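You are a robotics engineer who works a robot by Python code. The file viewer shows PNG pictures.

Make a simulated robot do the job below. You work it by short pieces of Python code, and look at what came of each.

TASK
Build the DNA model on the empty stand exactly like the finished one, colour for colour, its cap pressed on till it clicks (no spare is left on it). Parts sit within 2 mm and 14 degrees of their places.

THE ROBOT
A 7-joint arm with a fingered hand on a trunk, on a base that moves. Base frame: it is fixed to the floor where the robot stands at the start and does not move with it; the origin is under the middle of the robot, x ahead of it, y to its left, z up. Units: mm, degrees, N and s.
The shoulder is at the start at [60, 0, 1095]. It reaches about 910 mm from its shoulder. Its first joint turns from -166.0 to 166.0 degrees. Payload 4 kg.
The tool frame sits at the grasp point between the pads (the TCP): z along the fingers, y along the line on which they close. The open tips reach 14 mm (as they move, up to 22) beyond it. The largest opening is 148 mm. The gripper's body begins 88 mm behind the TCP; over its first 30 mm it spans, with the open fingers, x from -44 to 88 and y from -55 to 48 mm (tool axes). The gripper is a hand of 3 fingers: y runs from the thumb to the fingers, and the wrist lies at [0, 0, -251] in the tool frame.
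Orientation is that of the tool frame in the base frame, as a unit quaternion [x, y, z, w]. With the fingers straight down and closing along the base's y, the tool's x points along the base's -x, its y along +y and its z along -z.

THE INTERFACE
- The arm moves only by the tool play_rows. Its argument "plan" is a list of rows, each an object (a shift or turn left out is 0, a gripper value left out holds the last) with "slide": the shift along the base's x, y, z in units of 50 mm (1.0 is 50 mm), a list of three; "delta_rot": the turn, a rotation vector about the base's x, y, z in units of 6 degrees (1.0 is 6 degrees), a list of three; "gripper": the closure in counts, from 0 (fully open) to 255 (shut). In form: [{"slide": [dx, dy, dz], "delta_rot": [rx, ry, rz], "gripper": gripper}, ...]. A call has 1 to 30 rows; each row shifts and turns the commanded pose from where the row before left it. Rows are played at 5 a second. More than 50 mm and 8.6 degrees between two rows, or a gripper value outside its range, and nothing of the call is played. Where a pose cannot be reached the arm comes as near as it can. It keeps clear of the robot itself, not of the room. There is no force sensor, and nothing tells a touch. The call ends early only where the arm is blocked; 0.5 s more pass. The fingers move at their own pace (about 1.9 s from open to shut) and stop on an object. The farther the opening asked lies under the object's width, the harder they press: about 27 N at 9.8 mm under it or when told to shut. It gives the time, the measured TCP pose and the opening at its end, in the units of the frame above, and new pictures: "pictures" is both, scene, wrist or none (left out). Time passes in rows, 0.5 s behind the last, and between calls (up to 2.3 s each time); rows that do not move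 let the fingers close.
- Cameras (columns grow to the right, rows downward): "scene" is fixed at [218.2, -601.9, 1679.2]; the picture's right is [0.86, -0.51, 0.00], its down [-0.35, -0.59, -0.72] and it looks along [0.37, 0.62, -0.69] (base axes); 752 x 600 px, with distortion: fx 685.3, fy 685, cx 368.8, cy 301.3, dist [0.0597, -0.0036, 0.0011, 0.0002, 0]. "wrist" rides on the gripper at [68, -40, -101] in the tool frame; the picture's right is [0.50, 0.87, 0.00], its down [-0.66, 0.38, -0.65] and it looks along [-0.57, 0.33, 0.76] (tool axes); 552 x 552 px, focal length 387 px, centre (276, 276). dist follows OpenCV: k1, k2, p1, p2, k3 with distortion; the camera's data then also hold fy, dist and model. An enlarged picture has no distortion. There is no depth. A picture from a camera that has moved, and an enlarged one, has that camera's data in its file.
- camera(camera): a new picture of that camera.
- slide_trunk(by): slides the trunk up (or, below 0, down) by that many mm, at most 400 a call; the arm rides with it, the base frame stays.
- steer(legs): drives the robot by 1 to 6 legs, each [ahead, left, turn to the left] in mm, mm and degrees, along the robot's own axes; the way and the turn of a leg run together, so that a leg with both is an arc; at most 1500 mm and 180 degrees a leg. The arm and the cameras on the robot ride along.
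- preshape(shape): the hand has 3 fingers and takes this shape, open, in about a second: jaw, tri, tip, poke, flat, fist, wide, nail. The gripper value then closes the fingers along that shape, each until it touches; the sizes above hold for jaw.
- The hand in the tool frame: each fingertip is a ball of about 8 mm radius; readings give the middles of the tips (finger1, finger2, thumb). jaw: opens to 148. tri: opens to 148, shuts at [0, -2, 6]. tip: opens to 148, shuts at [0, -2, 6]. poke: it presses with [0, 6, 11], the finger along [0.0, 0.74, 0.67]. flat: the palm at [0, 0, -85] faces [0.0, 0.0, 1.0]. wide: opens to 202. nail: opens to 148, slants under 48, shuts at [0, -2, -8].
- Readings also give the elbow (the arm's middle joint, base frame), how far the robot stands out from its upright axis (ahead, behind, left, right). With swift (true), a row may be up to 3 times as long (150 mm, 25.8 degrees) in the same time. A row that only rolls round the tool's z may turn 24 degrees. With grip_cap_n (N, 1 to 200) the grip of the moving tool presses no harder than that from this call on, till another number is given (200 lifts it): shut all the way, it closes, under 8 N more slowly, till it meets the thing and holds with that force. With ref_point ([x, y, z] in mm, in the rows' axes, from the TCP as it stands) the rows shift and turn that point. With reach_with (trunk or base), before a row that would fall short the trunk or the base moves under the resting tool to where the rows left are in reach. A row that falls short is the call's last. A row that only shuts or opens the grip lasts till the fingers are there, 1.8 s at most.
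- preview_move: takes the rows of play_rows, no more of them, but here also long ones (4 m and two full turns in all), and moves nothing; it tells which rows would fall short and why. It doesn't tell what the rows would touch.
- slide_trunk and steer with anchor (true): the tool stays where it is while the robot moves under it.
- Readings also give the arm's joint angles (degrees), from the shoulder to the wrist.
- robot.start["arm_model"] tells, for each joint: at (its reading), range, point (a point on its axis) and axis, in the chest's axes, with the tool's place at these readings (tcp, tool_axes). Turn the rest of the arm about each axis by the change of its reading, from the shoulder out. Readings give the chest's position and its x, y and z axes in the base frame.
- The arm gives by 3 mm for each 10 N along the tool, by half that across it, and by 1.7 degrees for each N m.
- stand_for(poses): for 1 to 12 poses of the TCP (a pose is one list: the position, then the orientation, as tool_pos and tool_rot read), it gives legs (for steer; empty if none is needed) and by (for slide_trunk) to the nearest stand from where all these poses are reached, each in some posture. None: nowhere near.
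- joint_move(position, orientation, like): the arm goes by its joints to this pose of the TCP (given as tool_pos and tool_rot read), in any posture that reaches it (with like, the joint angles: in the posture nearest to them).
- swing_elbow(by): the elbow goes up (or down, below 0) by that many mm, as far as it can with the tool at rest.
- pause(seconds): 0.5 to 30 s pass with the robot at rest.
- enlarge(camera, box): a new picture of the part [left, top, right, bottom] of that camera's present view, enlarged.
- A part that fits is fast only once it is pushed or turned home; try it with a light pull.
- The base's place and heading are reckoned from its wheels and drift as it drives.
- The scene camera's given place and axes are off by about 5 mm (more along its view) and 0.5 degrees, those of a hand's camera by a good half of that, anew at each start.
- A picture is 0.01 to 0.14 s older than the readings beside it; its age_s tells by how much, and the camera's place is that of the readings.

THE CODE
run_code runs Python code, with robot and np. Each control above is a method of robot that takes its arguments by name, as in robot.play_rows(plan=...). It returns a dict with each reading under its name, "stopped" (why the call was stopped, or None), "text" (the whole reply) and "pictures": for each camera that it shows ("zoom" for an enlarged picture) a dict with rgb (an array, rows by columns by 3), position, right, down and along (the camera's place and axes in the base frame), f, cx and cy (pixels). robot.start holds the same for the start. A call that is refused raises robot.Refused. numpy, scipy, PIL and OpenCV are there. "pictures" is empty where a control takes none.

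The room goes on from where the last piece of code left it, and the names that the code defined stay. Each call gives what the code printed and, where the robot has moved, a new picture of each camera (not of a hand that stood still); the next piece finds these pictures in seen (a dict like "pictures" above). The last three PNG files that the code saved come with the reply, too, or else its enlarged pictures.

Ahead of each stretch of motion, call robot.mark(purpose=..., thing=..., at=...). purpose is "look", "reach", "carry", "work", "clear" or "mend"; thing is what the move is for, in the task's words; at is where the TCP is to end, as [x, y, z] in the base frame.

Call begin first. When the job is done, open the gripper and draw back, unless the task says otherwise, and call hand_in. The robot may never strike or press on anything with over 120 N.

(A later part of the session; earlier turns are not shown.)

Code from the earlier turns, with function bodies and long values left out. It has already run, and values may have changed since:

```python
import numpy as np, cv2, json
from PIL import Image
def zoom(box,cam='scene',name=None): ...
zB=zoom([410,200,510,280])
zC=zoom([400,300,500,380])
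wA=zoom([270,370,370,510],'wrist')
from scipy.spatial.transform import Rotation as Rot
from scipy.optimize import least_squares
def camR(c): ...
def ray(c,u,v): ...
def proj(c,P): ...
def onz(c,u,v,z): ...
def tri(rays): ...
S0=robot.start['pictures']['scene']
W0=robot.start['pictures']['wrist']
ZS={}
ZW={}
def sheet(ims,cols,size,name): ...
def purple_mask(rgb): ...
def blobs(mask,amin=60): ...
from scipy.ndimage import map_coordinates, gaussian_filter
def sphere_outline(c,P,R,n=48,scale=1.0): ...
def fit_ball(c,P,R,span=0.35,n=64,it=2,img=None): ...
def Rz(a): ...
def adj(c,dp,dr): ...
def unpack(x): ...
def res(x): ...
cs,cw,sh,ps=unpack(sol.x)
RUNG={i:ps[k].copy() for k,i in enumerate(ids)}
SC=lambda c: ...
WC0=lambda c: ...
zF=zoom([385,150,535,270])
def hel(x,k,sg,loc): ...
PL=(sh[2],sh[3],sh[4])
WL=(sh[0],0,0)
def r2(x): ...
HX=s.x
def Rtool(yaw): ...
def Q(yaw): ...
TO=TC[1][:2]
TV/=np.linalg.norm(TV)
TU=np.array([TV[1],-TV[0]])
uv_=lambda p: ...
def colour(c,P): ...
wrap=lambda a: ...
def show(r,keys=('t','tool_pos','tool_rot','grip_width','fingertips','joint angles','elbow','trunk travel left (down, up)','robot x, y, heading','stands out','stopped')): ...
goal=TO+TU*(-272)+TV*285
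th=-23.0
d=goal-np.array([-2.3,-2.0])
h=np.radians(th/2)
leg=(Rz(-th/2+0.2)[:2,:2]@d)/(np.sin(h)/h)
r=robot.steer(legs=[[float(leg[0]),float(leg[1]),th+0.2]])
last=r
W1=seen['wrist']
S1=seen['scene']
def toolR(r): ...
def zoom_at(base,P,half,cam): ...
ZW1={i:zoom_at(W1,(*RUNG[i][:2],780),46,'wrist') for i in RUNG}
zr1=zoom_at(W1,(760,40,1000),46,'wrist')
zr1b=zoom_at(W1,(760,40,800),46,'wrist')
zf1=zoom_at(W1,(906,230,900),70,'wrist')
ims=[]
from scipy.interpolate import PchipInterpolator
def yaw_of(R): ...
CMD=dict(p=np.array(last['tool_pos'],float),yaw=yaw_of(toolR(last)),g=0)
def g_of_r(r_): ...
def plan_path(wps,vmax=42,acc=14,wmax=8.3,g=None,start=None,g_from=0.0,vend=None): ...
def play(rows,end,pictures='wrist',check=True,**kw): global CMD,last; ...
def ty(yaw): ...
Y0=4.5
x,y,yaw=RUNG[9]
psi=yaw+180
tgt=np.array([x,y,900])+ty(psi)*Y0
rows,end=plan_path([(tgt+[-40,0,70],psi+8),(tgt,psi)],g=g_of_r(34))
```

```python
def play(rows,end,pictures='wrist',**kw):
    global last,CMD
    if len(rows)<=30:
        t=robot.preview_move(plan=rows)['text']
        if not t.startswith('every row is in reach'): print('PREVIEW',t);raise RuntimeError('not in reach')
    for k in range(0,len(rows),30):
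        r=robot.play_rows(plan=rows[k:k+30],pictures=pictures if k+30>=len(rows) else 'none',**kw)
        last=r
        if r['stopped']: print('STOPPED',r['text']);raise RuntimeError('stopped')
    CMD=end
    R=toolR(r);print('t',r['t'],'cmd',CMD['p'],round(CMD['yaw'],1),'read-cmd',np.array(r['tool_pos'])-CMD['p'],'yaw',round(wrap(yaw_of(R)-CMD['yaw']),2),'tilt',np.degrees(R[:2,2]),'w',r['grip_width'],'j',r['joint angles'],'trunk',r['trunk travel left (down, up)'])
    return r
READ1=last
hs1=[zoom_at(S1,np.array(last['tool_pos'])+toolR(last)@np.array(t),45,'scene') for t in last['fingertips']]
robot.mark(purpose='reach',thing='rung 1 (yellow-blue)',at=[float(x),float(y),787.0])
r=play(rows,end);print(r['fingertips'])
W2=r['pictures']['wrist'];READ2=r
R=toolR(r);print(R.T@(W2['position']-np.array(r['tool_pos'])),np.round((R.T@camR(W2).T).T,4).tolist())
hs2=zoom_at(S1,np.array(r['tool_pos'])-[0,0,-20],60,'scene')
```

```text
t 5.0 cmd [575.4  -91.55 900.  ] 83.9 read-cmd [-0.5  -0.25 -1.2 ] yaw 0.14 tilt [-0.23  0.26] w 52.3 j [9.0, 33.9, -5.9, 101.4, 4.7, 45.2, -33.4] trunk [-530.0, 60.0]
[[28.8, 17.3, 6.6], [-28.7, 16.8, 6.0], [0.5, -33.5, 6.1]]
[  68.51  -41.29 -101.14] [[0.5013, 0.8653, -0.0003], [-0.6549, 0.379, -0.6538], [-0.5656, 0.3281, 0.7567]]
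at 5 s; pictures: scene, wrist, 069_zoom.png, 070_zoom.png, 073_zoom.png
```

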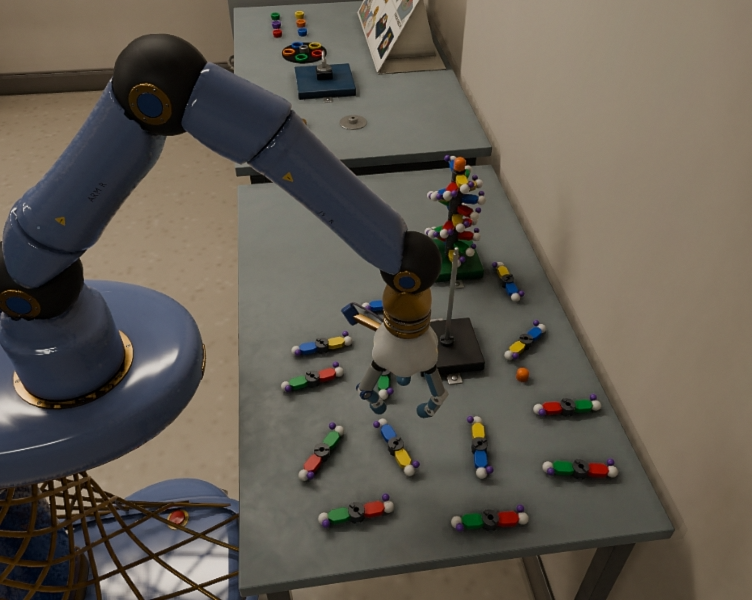

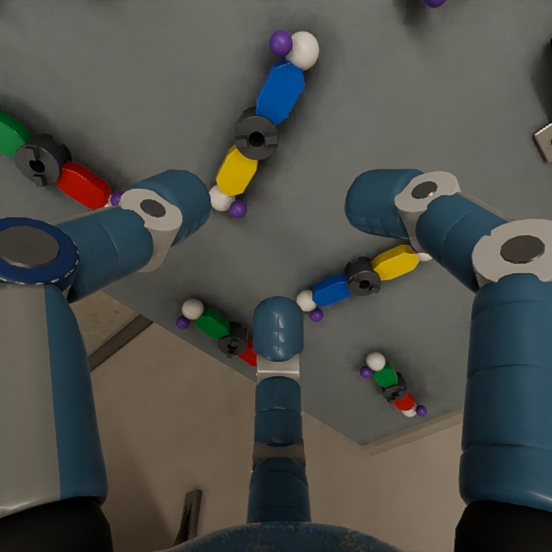

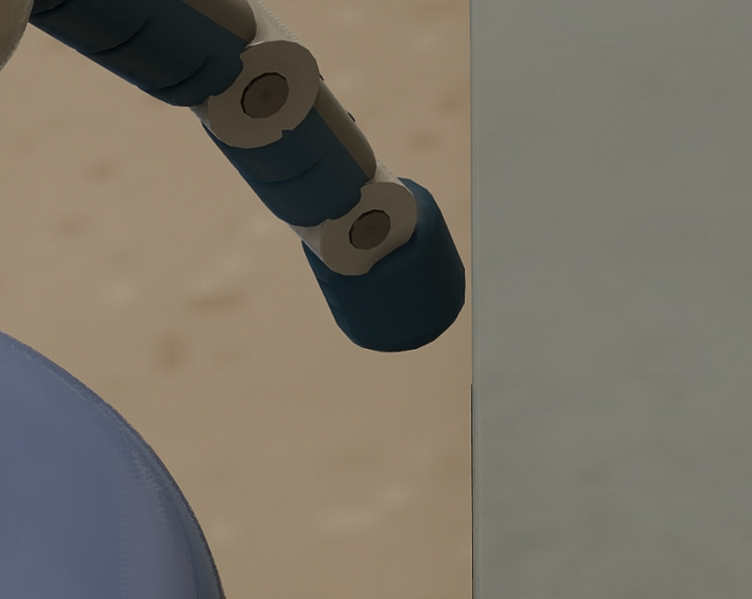

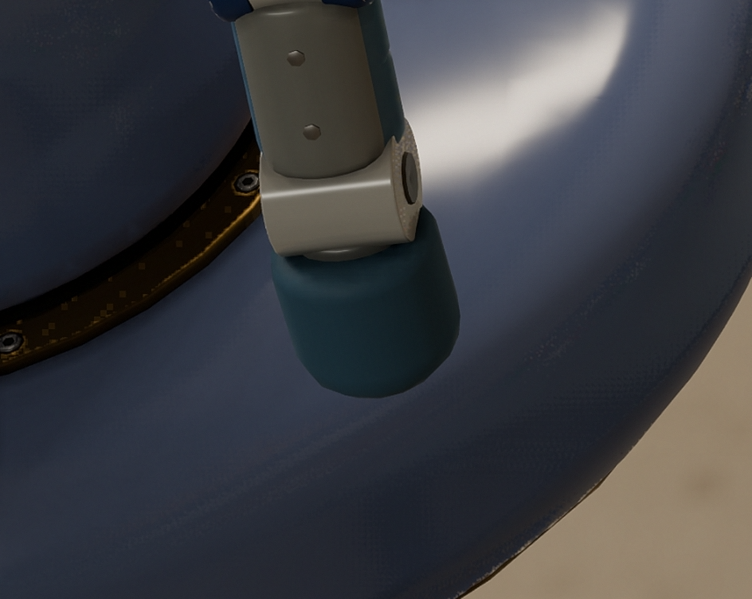

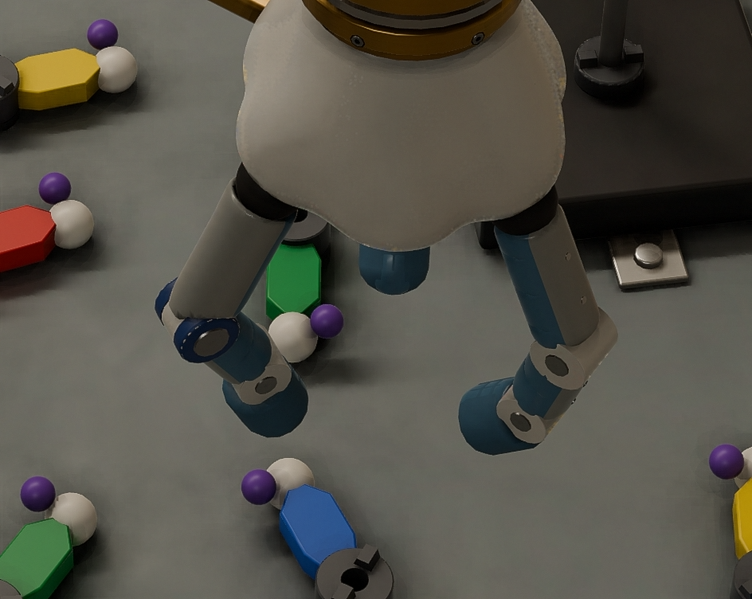

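```python
MAP=dict(zt=780.3,rung={i:RUNG[i].copy() for i in RUNG},sh=np.array([46.75,45.28,11.34,6.9]),hx=HX.copy())
def ball_pos(M,key):
    kind,idx,b,sg=key;s=M['sh']
    loc=np.array([sg*s[0],0,0]) if b=='w' else np.array([sg*s[1],sg*s[2],s[3]])
    if kind=='r':
        x,y,yaw=M['rung'][idx];return np.array([x,y,M['zt']])+Rz(yaw)@loc
    h=M['hx'];return np.array([h[0],h[1],h[2]+idx*h[3]])+Rz(h[4]+idx*h[5])@loc
RAD={'w':8.45,'p':5.6}
ONTABLE=set(RUNG)
def all_keys(): return [('r',i,b,sg) for i in ONTABLE for b in 'wp' for sg in (1,-1)]+[('f',k,b,sg) for k in range(11) for b in 'wp' for sg in (1,-1)]
def looks(c,uv,b,rp):
    u,v=np.round(uv).astype(int);h=max(1,int(rp*0.45));px=np.median(c['rgb'][max(v-h,0):v+h+1,max(u-h,0):u+h+1].reshape(-1,3),0).astype(np.uint8)
    H,S,V=cv2.cvtColor(px[None,None],cv2.COLOR_RGB2HSV)[0,0]
    return (124<=H<=152 and S>70) if b=='p' else (S<70 and V>95)
def coarse(c,keys,M,maxd=9):
    """shift the camera so that the map's purple balls fall on the purple blobs"""
    bl=[b for b in blobs(purple_mask(c['rgb']),8) if b[3]>0.6];rows_=[]
    for key in keys:
        if key[2]!='p': continue
        P=ball_pos(M,key);D=(P-c['position'])@c['along']
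        if D<40 or not bl: continue
        uv=proj(c,P)[0];b=min(bl,key=lambda b:np.hypot(b[0]-uv[0],b[1]-uv[1]))
        if np.hypot(b[0]-uv[0],b[1]-uv[1])*D/c['f']<maxd: rows_.append((P,np.array(b[:2]),D))
    if not rows_: return c
    f=lambda x:np.r_[np.concatenate([(proj(adj(c,x[:3],x[3:]),P)[0]-uv)*D/c['f']/0.5 for P,uv,D in rows_]),x[:3]/4,x[3:]/0.4]
    x=least_squares(f,np.zeros(6),loss='soft_l1').x
    return adj(c,x[:3],x[3:])
def detect(c,cguess,keys,M,qmin=0.5):
    out=[];H,Wd=c['rgb'].shape[:2]
    if '_f' not in c: c['_f']=np.stack([gaussian_filter(np.sqrt(c['rgb'][...,k].astype(float)),0.7) for k in range(3)],-1)
    for key in keys:
        P=ball_pos(M,key);D=(P-cguess['position'])@cguess['along']
        if D<40: continue
        uv=proj(cguess,P)[0];rp=RAD[key[2]]*c['f']/D
        if not(rp*1.2<uv[0]<Wd-rp*1.2 and rp*1.2<uv[1]<H-rp*1.2) or rp<4.5: continue
        if not looks(c,uv,key[2],rp): continue
        uv2,rr,q=fit_ball(cguess,P,RAD[key[2]],span=0.3,img=c['_f'])
        if q>qmin and abs(rr/RAD[key[2]]-1)<0.07:
            out.append((key,np.array([(uv2[0]-c['cx'])/c['f'],(uv2[1]-c['cy'])/c['f']]),q,rr))
    return out
def bare(c): return {k:np.array(c[k],float) for k in ('position','right','down','along')}
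VIEWS=[]
def add_view(name,typ,stand,pics,guess=None,read=None,keys=None):
    keys=keys or all_keys();ob={}
    for c in pics:
        cg=dict(c);
        if guess is not None: cg.update(guess)
        for key,xy,q,rr in detect(c,cg,keys,MAP):
            if key not in ob or q>ob[key][1]: ob[key]=(xy,q,rr)
    V=dict(name=name,type=typ,stand=stand,cam=bare(pics[0]),obs=ob,read=read)
    VIEWS[:]=[v for v in VIEWS if v['name']!=name]+[V];print(name,len(ob),'balls');return V
add_view('S','scene',0,list(ZS.values())+[zF],bare(SC(S0)))
add_view('W0','wrist',0,list(ZW.values())+[wA],bare(WC0(W0)),robot.start)
add_view('W1','wrist',1,list(ZW1.values())+[zf1],bare(coarse(W1,all_keys(),MAP)),READ1)
def tiles(cam='wrist'): return [zoom(b,cam) for b in ([0,0,300,300],[252,0,552,300],[0,252,300,552],[252,252,552,552],[126,126,426,426])]
T2=tiles()
add_view('W2','wrist',1,T2,bare(coarse(W2,all_keys(),MAP,12)),READ2)
```

```text
S 70 balls
W0 55 balls
W1 70 balls
W2 12 balls
at 5 s; pictures: 077_zoom.png, 078_zoom.png, 079_zoom.png
```

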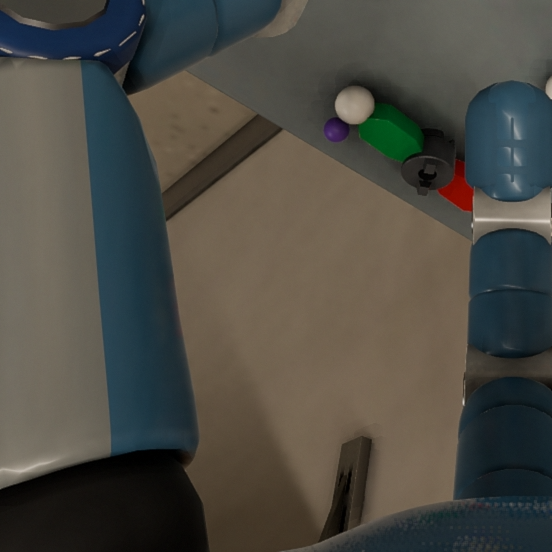

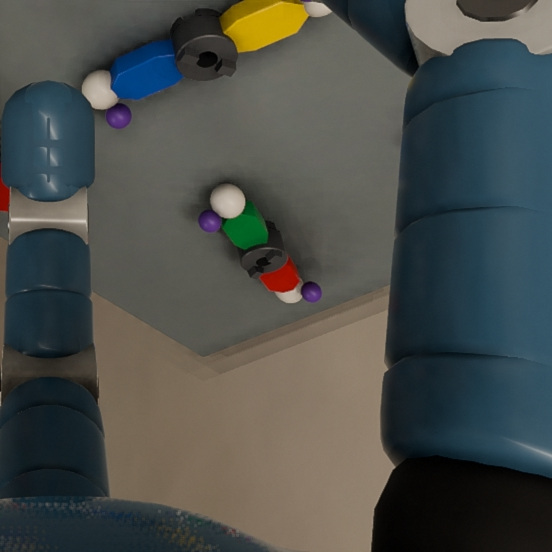

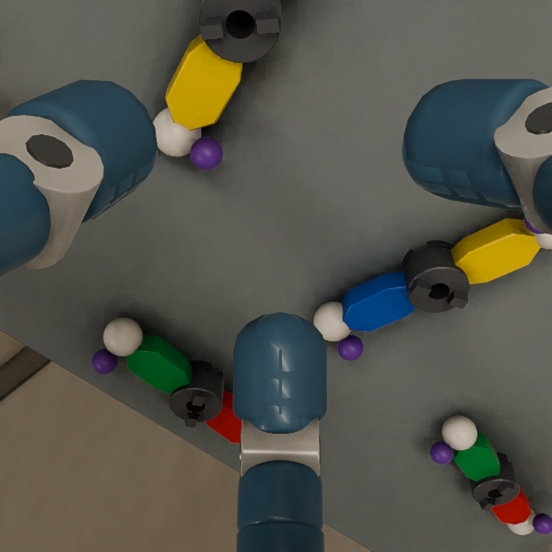

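```python
EXT_P=np.array([68.,-40,-101]);EXT_R=np.array([[0.5004,0.8658,0.0],[-0.6548,0.379,-0.654],[-0.5664,0.3268,0.7565]])
EXT_R=Rot.from_matrix(EXT_R).as_matrix()   # rows: camera axes in the tool frame
def view_pose(V,par):
    """true camera place and axes (rows) in the working frame (that of stand 1)"""
    c=V['cam'];p=c['position'].copy();R=camR(c)
    if V['type']=='scene':
        k=par['scene'];p=p+k[:3];R=R@Rot.from_rotvec(np.radians(k[3:])).as_matrix().T
    else:
        Rt=R.T@EXT_R   # tool axes in the base frame
        e=par['ext'];n=par['noise'].get(V['name'],np.zeros(6))
        p=p+Rt@e[:3]+n[:3];R=R@Rot.from_rotvec(np.radians(Rt@e[3:]+n[3:])).as_matrix().T
    if V['stand']!=1:
        s=par['stand'][V['stand']];C=np.array([600.,0,0]);p=Rz(s[2])@(p-C)+C+[s[0],s[1],0];R=R@Rz(s[2]).T
    return p,R
PAR=dict(scene=cs.copy(),ext=np.zeros(6),noise={},stand={0:np.zeros(3)})
def solve(verbose=True):
    wn=[v['name'] for v in VIEWS if v['type']=='wrist'];st=sorted(PAR['stand']);ri=sorted(MAP['rung'])
    def pack(): return np.r_[PAR['scene'],PAR['ext'],np.concatenate([PAR['noise'].get(n,np.zeros(6)) for n in wn]),np.concatenate([PAR['stand'][s] for s in st]),MAP['zt'],MAP['sh'],MAP['hx'],np.concatenate([MAP['rung'][i] for i in ri])]
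    def unp(x):
        k=0
        def take(n):
            nonlocal k;k+=n;return x[k-n:k]
        par=dict(scene=take(6),ext=take(6));par['noise']={n:take(6) for n in wn};par['stand']={s:take(3) for s in st}
        M=dict(zt=take(1)[0],sh=take(4),hx=take(6));M['rung']={i:take(3) for i in ri};return par,M
    keys=sorted({k for v in VIEWS for k in v['obs']});ki={k:j for j,k in enumerate(keys)}
    OB=[(v,np.array([ki[k] for k in v['obs']],int),np.array([o[0] for o in v['obs'].values()]).reshape(-1,2)) for v in VIEWS]
    def f(x,parts=False):
        par,M=unp(x);PP=np.array([ball_pos(M,k) for k in keys]);o=[]
        for v,ix,xy in OB:
            p,R=view_pose(v,par);q=(PP[ix]-p)@R.T
            o.append(((q[:,:2]/q[:,2:]-xy)*q[:,2:]/0.12).ravel())
        if parts: return o
        o=[np.sign(a)*np.sqrt(2*(np.sqrt(1+a*a)-1)) for a in o]
        o+=[par['scene'][:3]/4,par['scene'][3:]/0.4,par['ext'][:3]/2,par['ext'][3:]/0.25]
        for n in wn: o+=[par['noise'][n][:3]/0.7,par['noise'][n][3:]/0.15]
        for s in st: o+=[par['stand'][s]/[6,6,0.6]]
        return np.concatenate(o)
    s=least_squares(f,pack(),x_scale='jac',max_nfev=40);par,M=unp(s.x);PAR.update(par);MAP.update(M)
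    sd,sM=unp(np.sqrt(np.diag(np.linalg.pinv(s.jac.T@s.jac))))
    if verbose:
        print('rms mm',{v['name']:round(float(np.sqrt(np.mean(o**2))*0.12),2) for v,o in zip(VIEWS,f(s.x,True))})
        print('scene',par['scene'],'\next',par['ext'],'+-',sd['ext'],'\nstand',par['stand'])
        for n in wn[-6:]: print(' ',n,par['noise'][n])
        print('zt',round(M['zt'],2),'+-',round(sM['zt'],2),'sh',M['sh'],'hx',M['hx'])
solve()
for i in MAP['rung']: print(i,MAP['rung'][i])
```

```text
rms mm {'S': 0.07, 'W0': 0.08, 'W1': 0.12, 'W2': 0.07}
scene [-0.22  6.02 -3.92  0.11  0.18 -0.06] 
ext [ 2.55 -0.98 -1.   -0.14 -0.18  0.01] +- [1.02 1.16 1.81 0.08 0.09 0.19] 
stand {0: array([0.42, 0.11, 0.08])}
  W0 [ 0.01 -0.18 -0.33  0.03 -0.03  0.01]
  W1 [-0.26 -0.09  0.27  0.04 -0.    0.  ]
  W2 [ 0.26  0.09  0.18 -0.05  0.02 -0.01]
zt 788.19 +- 2.29 sh [46.07 44.62 11.16  6.82] hx [ 893.52  222.24  818.4    17.02 -112.66   35.98]
1 [724.18 174.81 158.  ]
2 [ 950.6   112.75 -109.94]
3 [ 876.62  -27.34 -167.07]
4 [565.25 148.33 163.56]
5 [ 516.01   89.7  -191.02]
6 [ 625.23   39.71 -122.73]
7 [ 839.17 -172.22  154.14]
8 [ 461.86  -45.77 -152.97]
9 [563.49 -94.41 -96.03]
10 [ 672.89 -159.82 -123.44]
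11 [ 775.94 -266.99  145.13]
12 [ 456.73 -158.57  160.36]
13 [ 610.79 -263.88  153.13]
at 5 s; pictures: none, as the robot has not moved
```

```python
def getV(n): return [v for v in VIEWS if v['name']==n][0]
def truecam(c,V):
    p,R=view_pose(V,PAR);d=dict(c);d.update(position=p,right=R[0],down=R[1],along=R[2]);return d
def ext_true():
    e=PAR['ext'];return EXT_P+e[:3],EXT_R@Rot.from_rotvec(np.radians(e[3:])).as_matrix().T
def tool_from_cam(p,R):
    ep,eR=ext_true();Rt=R.T@eR;return p-Rt@ep,Rt
def toolcam(c):
    ep,eR=ext_true();d=dict(c);d.update(position=ep,right=eR[0],down=eR[1],along=eR[2]);return d
def draw_ball(im,c,P,R,col=(255,0,0),sc=1):
    uv=proj(c,sphere_outline(c,P,R,40)[0])*sc+(sc-1)/2;cv2.polylines(im,[np.round(uv*8).astype(np.int32)],True,col,1,cv2.LINE_AA,3)
tp,tR=tool_from_cam(*view_pose(getV('W2'),PAR));print(tp,yaw_of(tR),np.degrees(tR[:2,2]),READ2['tool_pos'])
def tips_r(r_,z=6): return np.array([[r_*0.866,r_*0.5,z],[-r_*0.866,r_*0.5,z],[0,-r_,z]])
zt_=zoom([110,130,450,470],'wrist')
im=cv2.resize(zt_['rgb'],None,fx=2,fy=2,interpolation=cv2.INTER_CUBIC).copy()
for t in tips_r(33.8): draw_ball(im,toolcam(zt_),t,8,sc=2)
Image.fromarray(im).save('a.png')
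zs=zoom([345,345,465,440]);c=truecam(zs,getV('S'));im=cv2.resize(zs['rgb'],None,fx=2,fy=2,interpolation=cv2.INTER_CUBIC).copy()
for t in tips_r(33.8): draw_ball(im,c,tp+tR@t,8,sc=2)
Image.fromarray(im).save('b.png')
tp1,tR1=tool_from_cam(*view_pose(getV('W1'),PAR));ims=[]
for h_ in hs1:
    c=truecam(h_,getV('S'));im=h_['rgb'].copy()
    for t in tips_r(82): draw_ball(im,c,tp1+tR1@t,8)
    ims.append(im)
sheet(ims,3,(500,400),'c.png')
```

```text
[574.01 -91.08 899.16] 84.0403870445625 [-0.21  0.24] [574.9, -91.8, 898.8]
at 5 s; pictures: a.png, b.png, c.png
```

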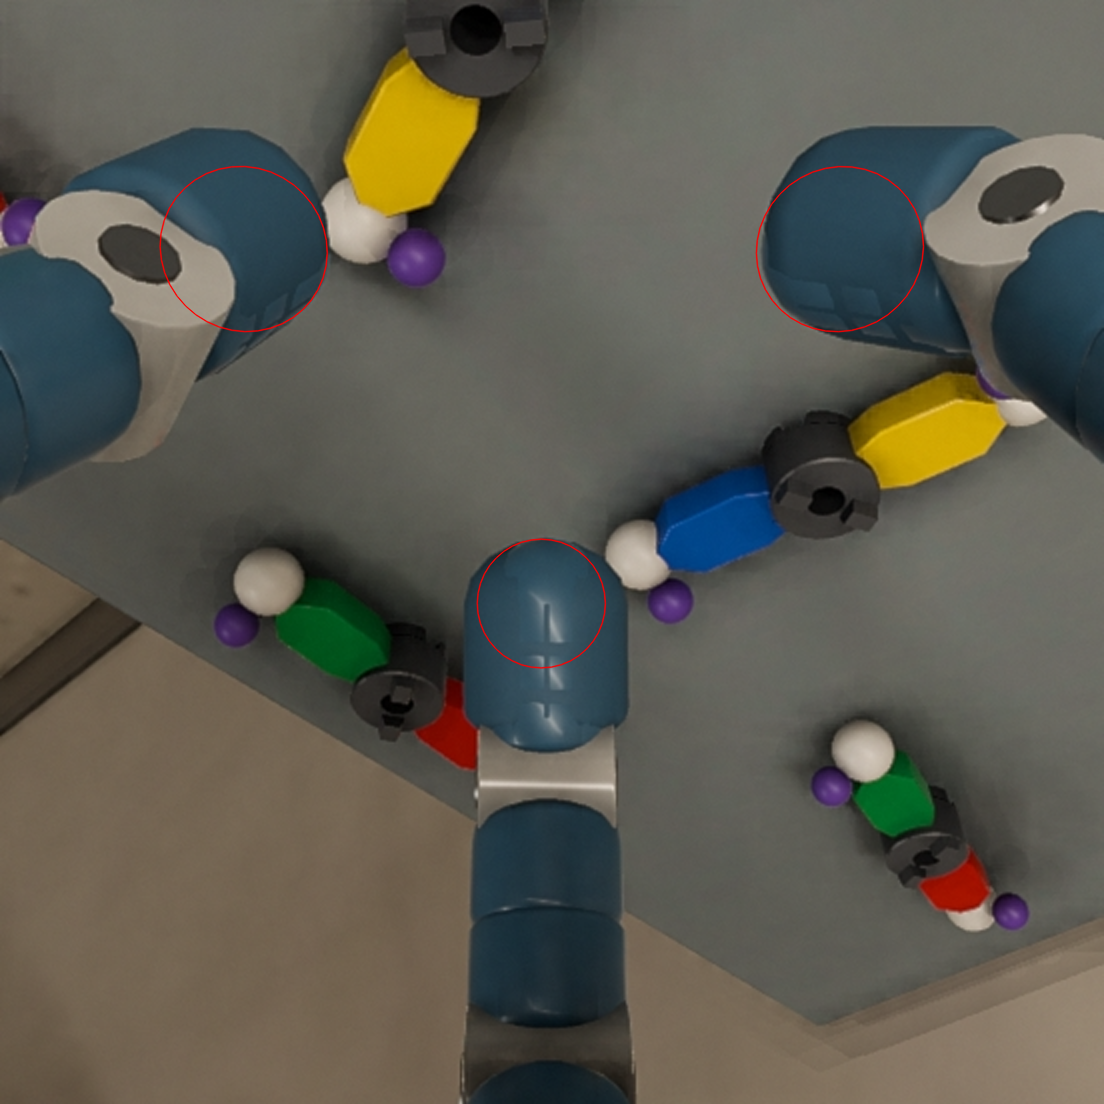

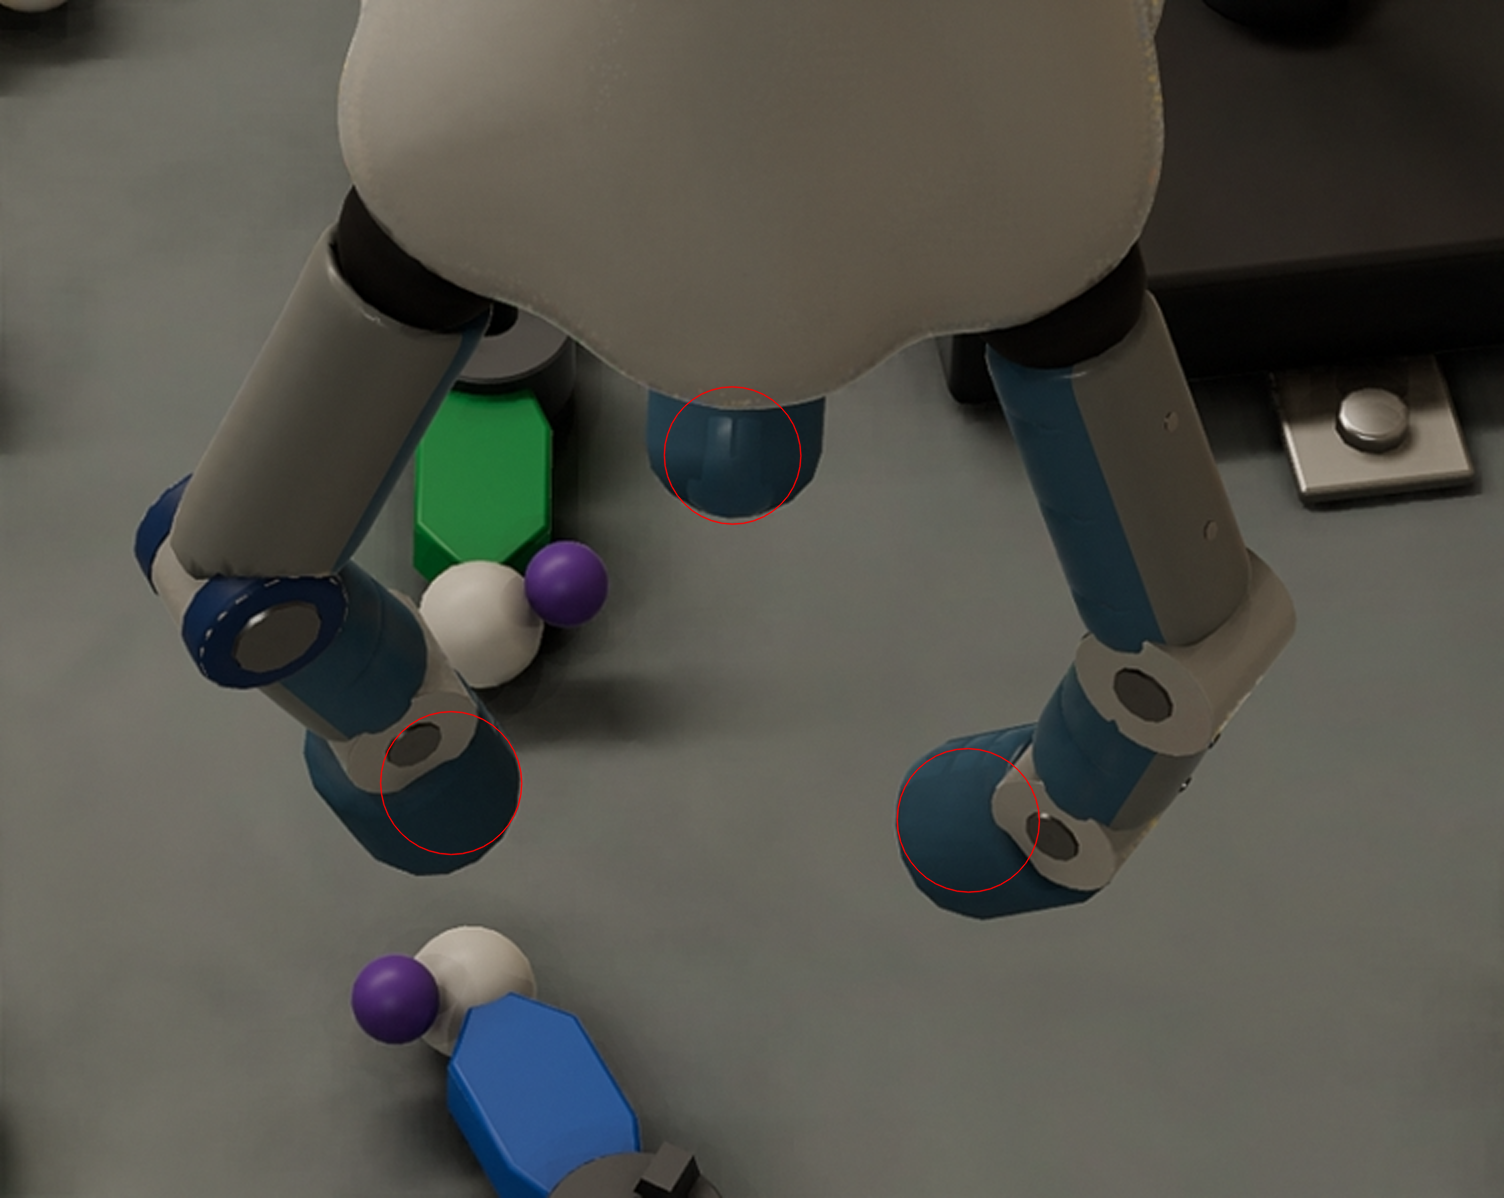

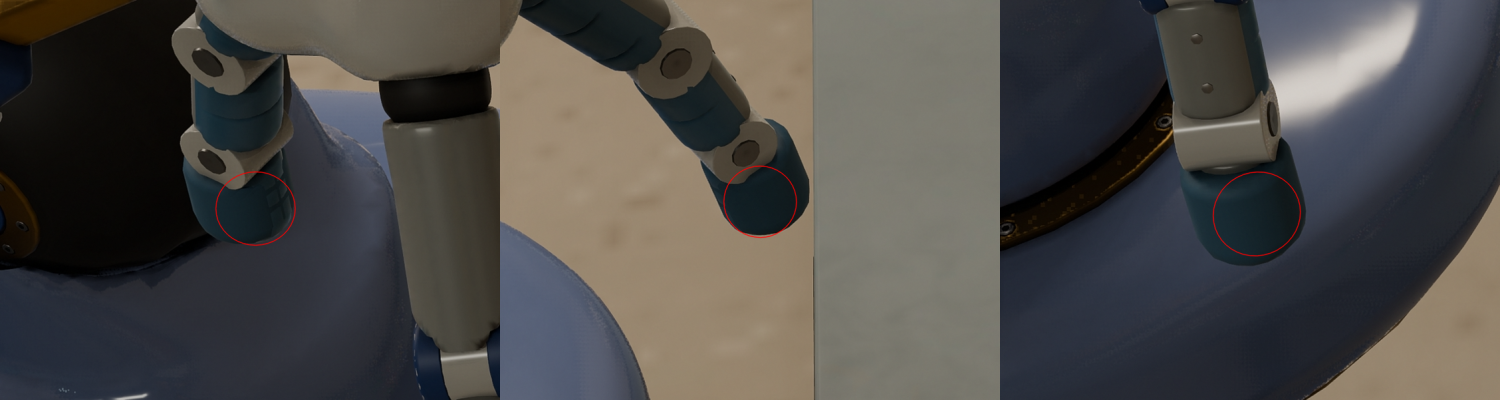

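```python
cw_=truecam(zt_,getV('W2'));cs_=truecam(zs,getV('S'))
for n,a,b in (('f1',(865,230),(735,432)),('f2',(546,620),(985,828)),('th',(225,232),(432,785))):
    p,e=tri([ray(cw_,(a[0]-.5)/2,(a[1]-.5)/2),ray(cs_,(b[0]-.5)/2,(b[1]-.5)/2)]);q=tR.T@(p-tp);print(n,q,np.hypot(*q[:2]),np.round(e,2))
zs_tip=zoom_at(S1,(760,40,1000),44,'scene')
def crop(c,uv,h,sc):
    u,v=int(uv[0]),int(uv[1]);im=c['rgb'][max(v-h,0):v+h,max(u-h,0):u+h]
    d=dict(c);d.pop('_f',None);d['rgb']=cv2.resize(im,None,fx=sc,fy=sc,interpolation=cv2.INTER_CUBIC)
    d['f']=c['f']*sc;d['cx']=(c['cx']-max(u-h,0)+.5)*sc-.5;d['cy']=(c['cy']-max(v-h,0)+.5)*sc-.5;return d
tA=crop(truecam(zB,getV('S')),(348,385),50,6);tB=crop(truecam(zr1,getV('W1')),(260,270),50,6)
Image.fromarray(np.hstack([tA['rgb'],tB['rgb']])).save('a.png')
```

```text
f1 [32.19 18.39  6.28] 37.07171900188367 [0.41 0.41]
f2 [-31.24  18.38   5.66] 36.24716506854782 [0.44 0.44]
th [  0.68 -36.01   6.25] 36.015552706475276 [0.14 0.14]
at 5 s; pictures: a.png
```

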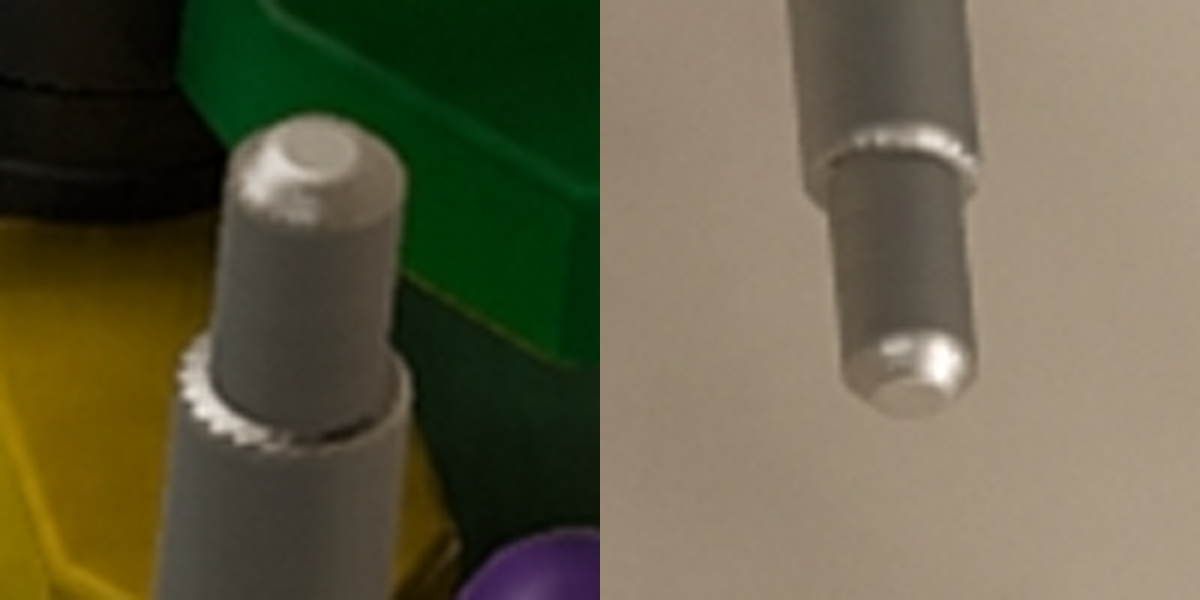

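```python
TIP,e=tri([ray(tA,320,152),ray(tB,310,393)]);print('tip',TIP,e)
SHO,e=tri([ray(tA,297,383),ray(tB,292,178)]);print('shoulder',SHO,e)
D=(SHO-tA['position'])@tA['along'];print('dia',232*D/tA['f'],180*D/tA['f'],70*D/tA['f'])
cS=truecam(zC,getV('S'));cW=truecam(zr1b,getV('W1'))
print('foot',tri([ray(cS,353,291),ray(cW,(891-720)*552/360,(1252-1080)*552/360)]))
OFF=tp-CMD['p'];print('true-cmd',OFF)
ZT=MAP['zt']-8.5
x,y,yaw=MAP['rung'][9];psi=yaw+180
tgt=np.array([x,y,ZT+16.6+32])+ty(psi)*Y0-OFF
rows,end=plan_path([(tgt,psi-0.1)]);r=play(rows,end)
W3=r['pictures']['wrist'];T3=tiles()
def guess_pose(c,stand=1):
    p,R=view_pose(dict(cam=bare(c),type='wrist',stand=stand,name='?'),PAR);d=dict(c);d.update(position=p,right=R[0],down=R[1],along=R[2]);return d
add_view('W3','wrist',1,T3,bare(guess_pose(W3)),r);solve()
tp,tR=tool_from_cam(*view_pose(getV('W3'),PAR));print(tp,tp-CMD['p'],yaw_of(tR),np.degrees(tR[:2,2]),MAP['rung'][9])
Image.fromarray(T3[4]['rgb']).save('a.png')
```

```text
tip [ 748.71   33.03 1011.57] [np.float64(0.022169568087228014), np.float64(0.022169568087231802)]
shoulder [ 748.89   33.14 1001.31] [np.float64(0.02211628463117101), np.float64(0.022116284630981017)]
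dia 7.922872850953356 6.147056522291397 2.3905219808910987
foot (array([750.  ,  34.03, 806.96]), [np.float64(0.7652461072699726), np.float64(0.7652461072702381)])
true-cmd [-1.38  0.47 -0.84]
t 6.2 cmd [569.35 -95.35 829.12] 83.9 read-cmd [ 1.25 -0.15 -1.72] yaw 0.29 tilt [-0.07  0.25] w 52.3 j [10.6, 42.0, -4.7, 102.6, 5.5, 35.8, -34.9] trunk [-530.0, 60.0]
W3 11 balls
rms mm {'S': 0.07, 'W0': 0.08, 'W1': 0.12, 'W2': 0.07, 'W3': 0.05}
scene [ 0.2   5.94 -4.17  0.11  0.17 -0.07] 
ext [ 1.95 -1.38 -1.08 -0.12 -0.19  0.02] +- [0.88 1.1  1.8  0.07 0.08 0.19] 
stand {0: array([ 0.36, -0.1 ,  0.05])}
  W0 [-0.   -0.18 -0.32  0.04 -0.02  0.  ]
  W1 [-0.18 -0.09  0.29  0.06 -0.01 -0.03]
  W2 [ 0.92 -0.24  0.44 -0.07 -0.   -0.04]
  W3 [-0.74  0.33 -0.28  0.01  0.07  0.06]
zt 788.85 +- 2.04 sh [46.02 44.58 11.14  6.81] hx [ 893.56  220.79  819.03   17.   -112.7    35.98]
[570.2  -94.98 828.23] [ 0.85  0.37 -0.89] 84.11139169528577 [-0.1   0.19] [563.63 -95.29 -96.07]
at 6 s; pictures: scene, wrist, a.png
```

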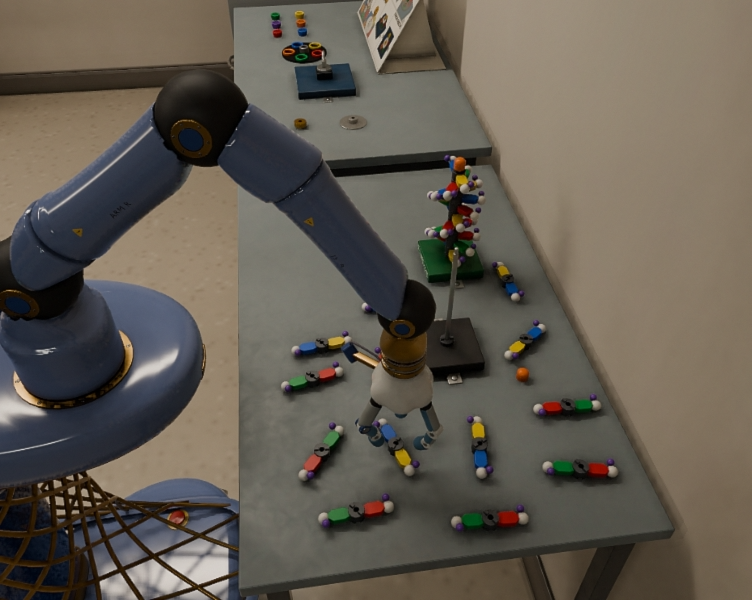

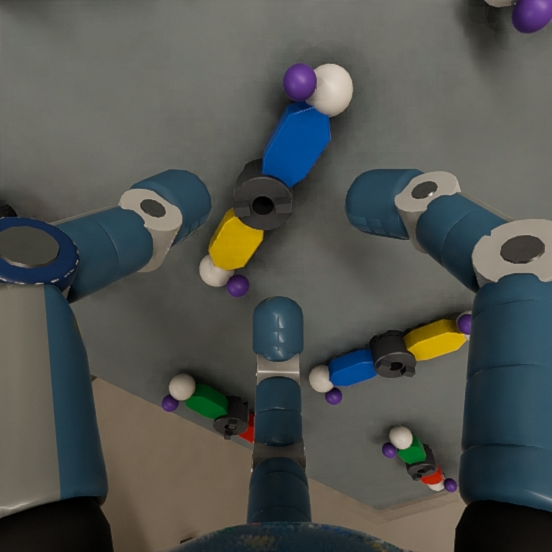

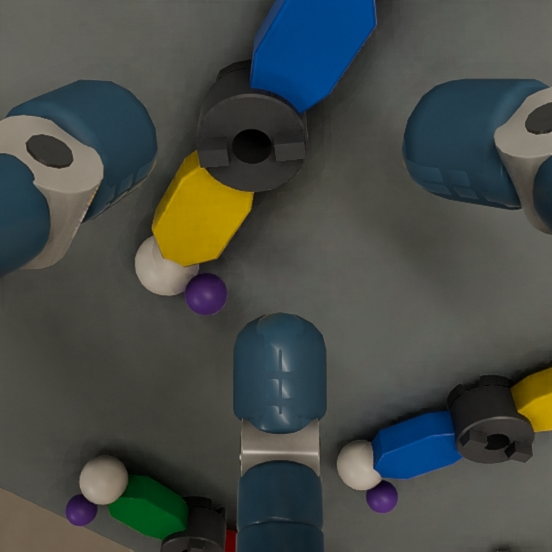

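```python
ZT=MAP['zt']-8.5
OFF=tp-CMD['p'];YOFF=wrap(yaw_of(tR)-CMD['yaw'])
x,y,yaw=MAP['rung'][9];psi=yaw+180
tgt=np.array([x,y,ZT+16.8])+ty(psi)*Y0-OFF*[0.7,1,1]
rows,end=plan_path([(tgt,psi-YOFF)],acc=12,vend=6);r=play(rows,end)
def locate(c,pics=None,keys=None,name=None,read=None,verbose=True):
    """true pose of the hand from the balls that one wrist picture shows"""
    g=guess_pose(c,STAND);keys=keys or all_keys();g=coarse(g,keys,MAP,5);ob={}
    for pc in (pics or [c]):
        cg=dict(pc);cg.update(bare(g))
        for key,xy,q,rr in detect(pc,cg,keys,MAP):
            if key not in ob or q>ob[key][1]: ob[key]=(xy,q,rr)
    g0=guess_pose(c,STAND);p0,R0_=g0['position'],camR(g0)
    PP=np.array([ball_pos(MAP,k) for k in ob]).reshape(-1,3);xy=np.array([o[0] for o in ob.values()]).reshape(-1,2)
    def pose(x): return p0+x[:3],R0_@Rot.from_rotvec(np.radians(x[3:])).as_matrix().T
    def f(x):
        p,R=pose(x);q=(PP-p)@R.T;return np.r_[((q[:,:2]/q[:,2:]-xy)*q[:,2:]/0.1).ravel(),x[:3]/0.8,x[3:]/0.12]
    s=least_squares(f,np.zeros(6),loss='soft_l1');p,R=pose(s.x);tp,tR=tool_from_cam(p,R)
    if name: VIEWS[:]=[v for v in VIEWS if v['name']!=name]+[dict(name=name,type='wrist',stand=STAND,cam=bare(c),obs=ob,read=read)]
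    if verbose: print(len(ob),'balls rms',round(float(np.sqrt(np.mean(f(s.x)[:-6]**2))*0.1),2) if len(ob) else None,'true',tp,'true-cmd',tp-CMD['p'],'yaw',round(yaw_of(tR),2),'tilt',np.degrees(tR[:2,2]))
    return tp,tR,p,R
STAND=1
W4=r['pictures']['wrist'];tp,tR,_,_=locate(W4,tiles())
print('hub in tool',tR.T@(np.array([x,y,MAP['zt']])-tp))
Image.fromarray(zoom_at(S1,(x,y,795),44,'scene')['rgb']).save('a.png')
```

```text
t 7.3 cmd [567.51 -96.14 798.04] 83.7 read-cmd [-1.51 -0.06  0.66] yaw -0.17 tilt [0.01 0.16] w 52.3 j [11.2, 45.6, -4.3, 102.9, 5.9, 31.9, -35.0] trunk [-530.0, 60.0]
9 balls rms 0.07 true [566.34 -95.06 797.72] true-cmd [-1.17  1.08 -0.32] yaw 83.61 tilt [-0.04  0.13]
hub in tool [-0.55 -2.66  8.88]
at 7 s; pictures: scene, wrist, a.png
```

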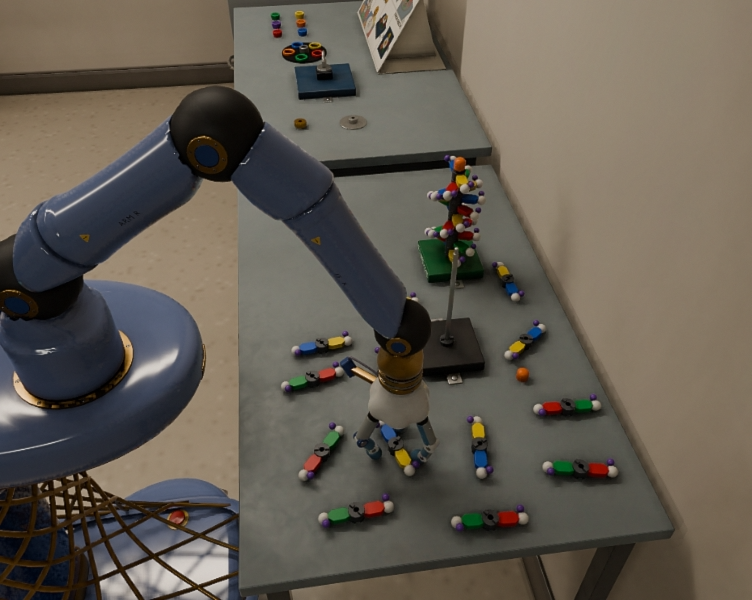

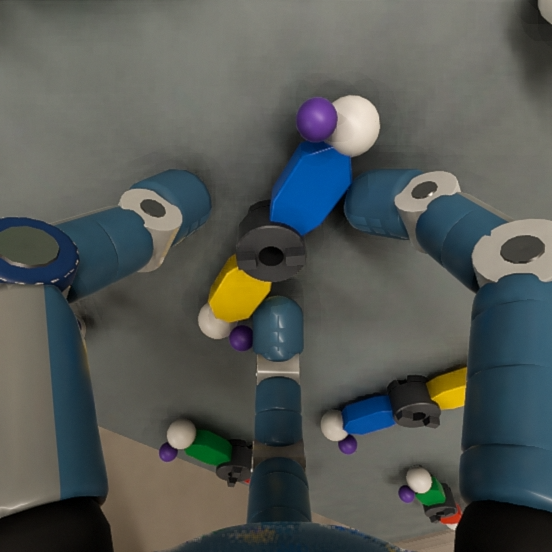

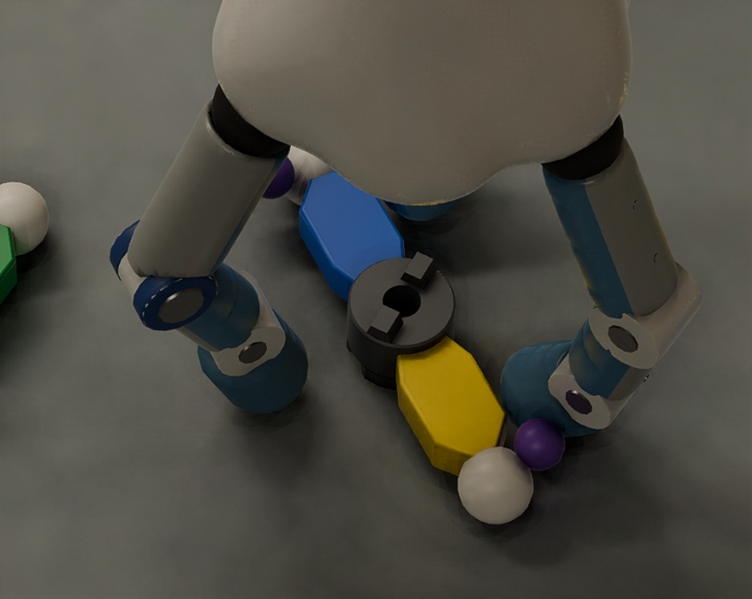

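```python
def hold(g,n=1): return [{'gripper':int(g)}]*n,dict(CMD,g=g)
r=play(*hold(255),grip_cap_n=10);print(r['fingertips'])
ONTABLE.discard(9)
def inhand(c,pics=None,guess=(0,-4.5,8.5),name=None):
    """pose of the held rung in the tool frame, from its balls and its hole"""
    Rg=np.diag([1.,-1,-1]);pg=np.array(guess,float);s=MAP['sh']
    locs={('w',1):(s[0],0,0),('w',-1):(-s[0],0,0),('p',1):(s[1],s[2],s[3]),('p',-1):(-s[1],-s[2],s[3])}
    ob=[]
    for (b,sg),loc in locs.items():
        P=pg+Rg@np.array(loc);best=None
        for pc in (pics or [c]):
            tc=toolcam(pc);uv=proj(tc,P)[0];rp=RAD[b]*pc['f']/((P-tc['position'])@tc['along'])
            if not(rp*1.2<uv[0]<552-rp*1.2 and rp*1.2<uv[1]<552-rp*1.2): continue
            uv2,rr,q=fit_ball(tc,P,RB[b],span=0.4,it=3)
            if q>0.3 and (best is None or q>best[3]): best=(np.array(loc),np.array([(uv2[0]-pc['cx'])/pc['f'],(uv2[1]-pc['cy'])/pc['f']]),rr,q,(b,sg))
        if best: ob.append(best)
    return ob
RB={'w':8.3,'p':5.5}
W5=r['pictures']['wrist'];zc=zoom([170,70,410,370],'wrist')
for o in inhand(W5,[zc]): print(o)
Image.fromarray(cv2.resize(zc['rgb'],None,fx=2,fy=2,interpolation=cv2.INTER_CUBIC)).save('b.png')
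Image.fromarray(zoom_at(S1,(x,y,795),44,'scene')['rgb']).save('a.png')
```

```text
t 8.8 cmd [567.51 -96.14 798.04] 83.7 read-cmd [-1.61 -0.06  0.86] yaw -0.17 tilt [0.01 0.16] w 27.5 j [11.2, 45.5, -4.3, 102.9, 5.9, 31.9, -35.0] trunk [-530.0, 60.0]
[[20.2, 12.3, 6.6], [-15.8, 9.9, 5.7], [-0.3, -23.5, 6.0]]
(array([46.02,  0.  ,  0.  ]), array([ 0.19, -0.39]), np.float64(8.071476484673065), np.float64(0.71875), ('w', 1))
(array([-46.02,   0.  ,   0.  ]), array([-0.17,  0.1 ]), np.float64(8.283045895373707), np.float64(0.625), ('w', -1))
(array([44.58, 11.14,  6.81]), array([ 0.1 , -0.41]), np.float64(5.4494391751184725), np.float64(0.96875), ('p', 1))
(array([-44.58, -11.14,   6.81]), array([-0.11,  0.15]), np.float64(5.30220148242595), np.float64(0.921875), ('p', -1))
at 9 s; pictures: scene, wrist, b.png, a.png
```

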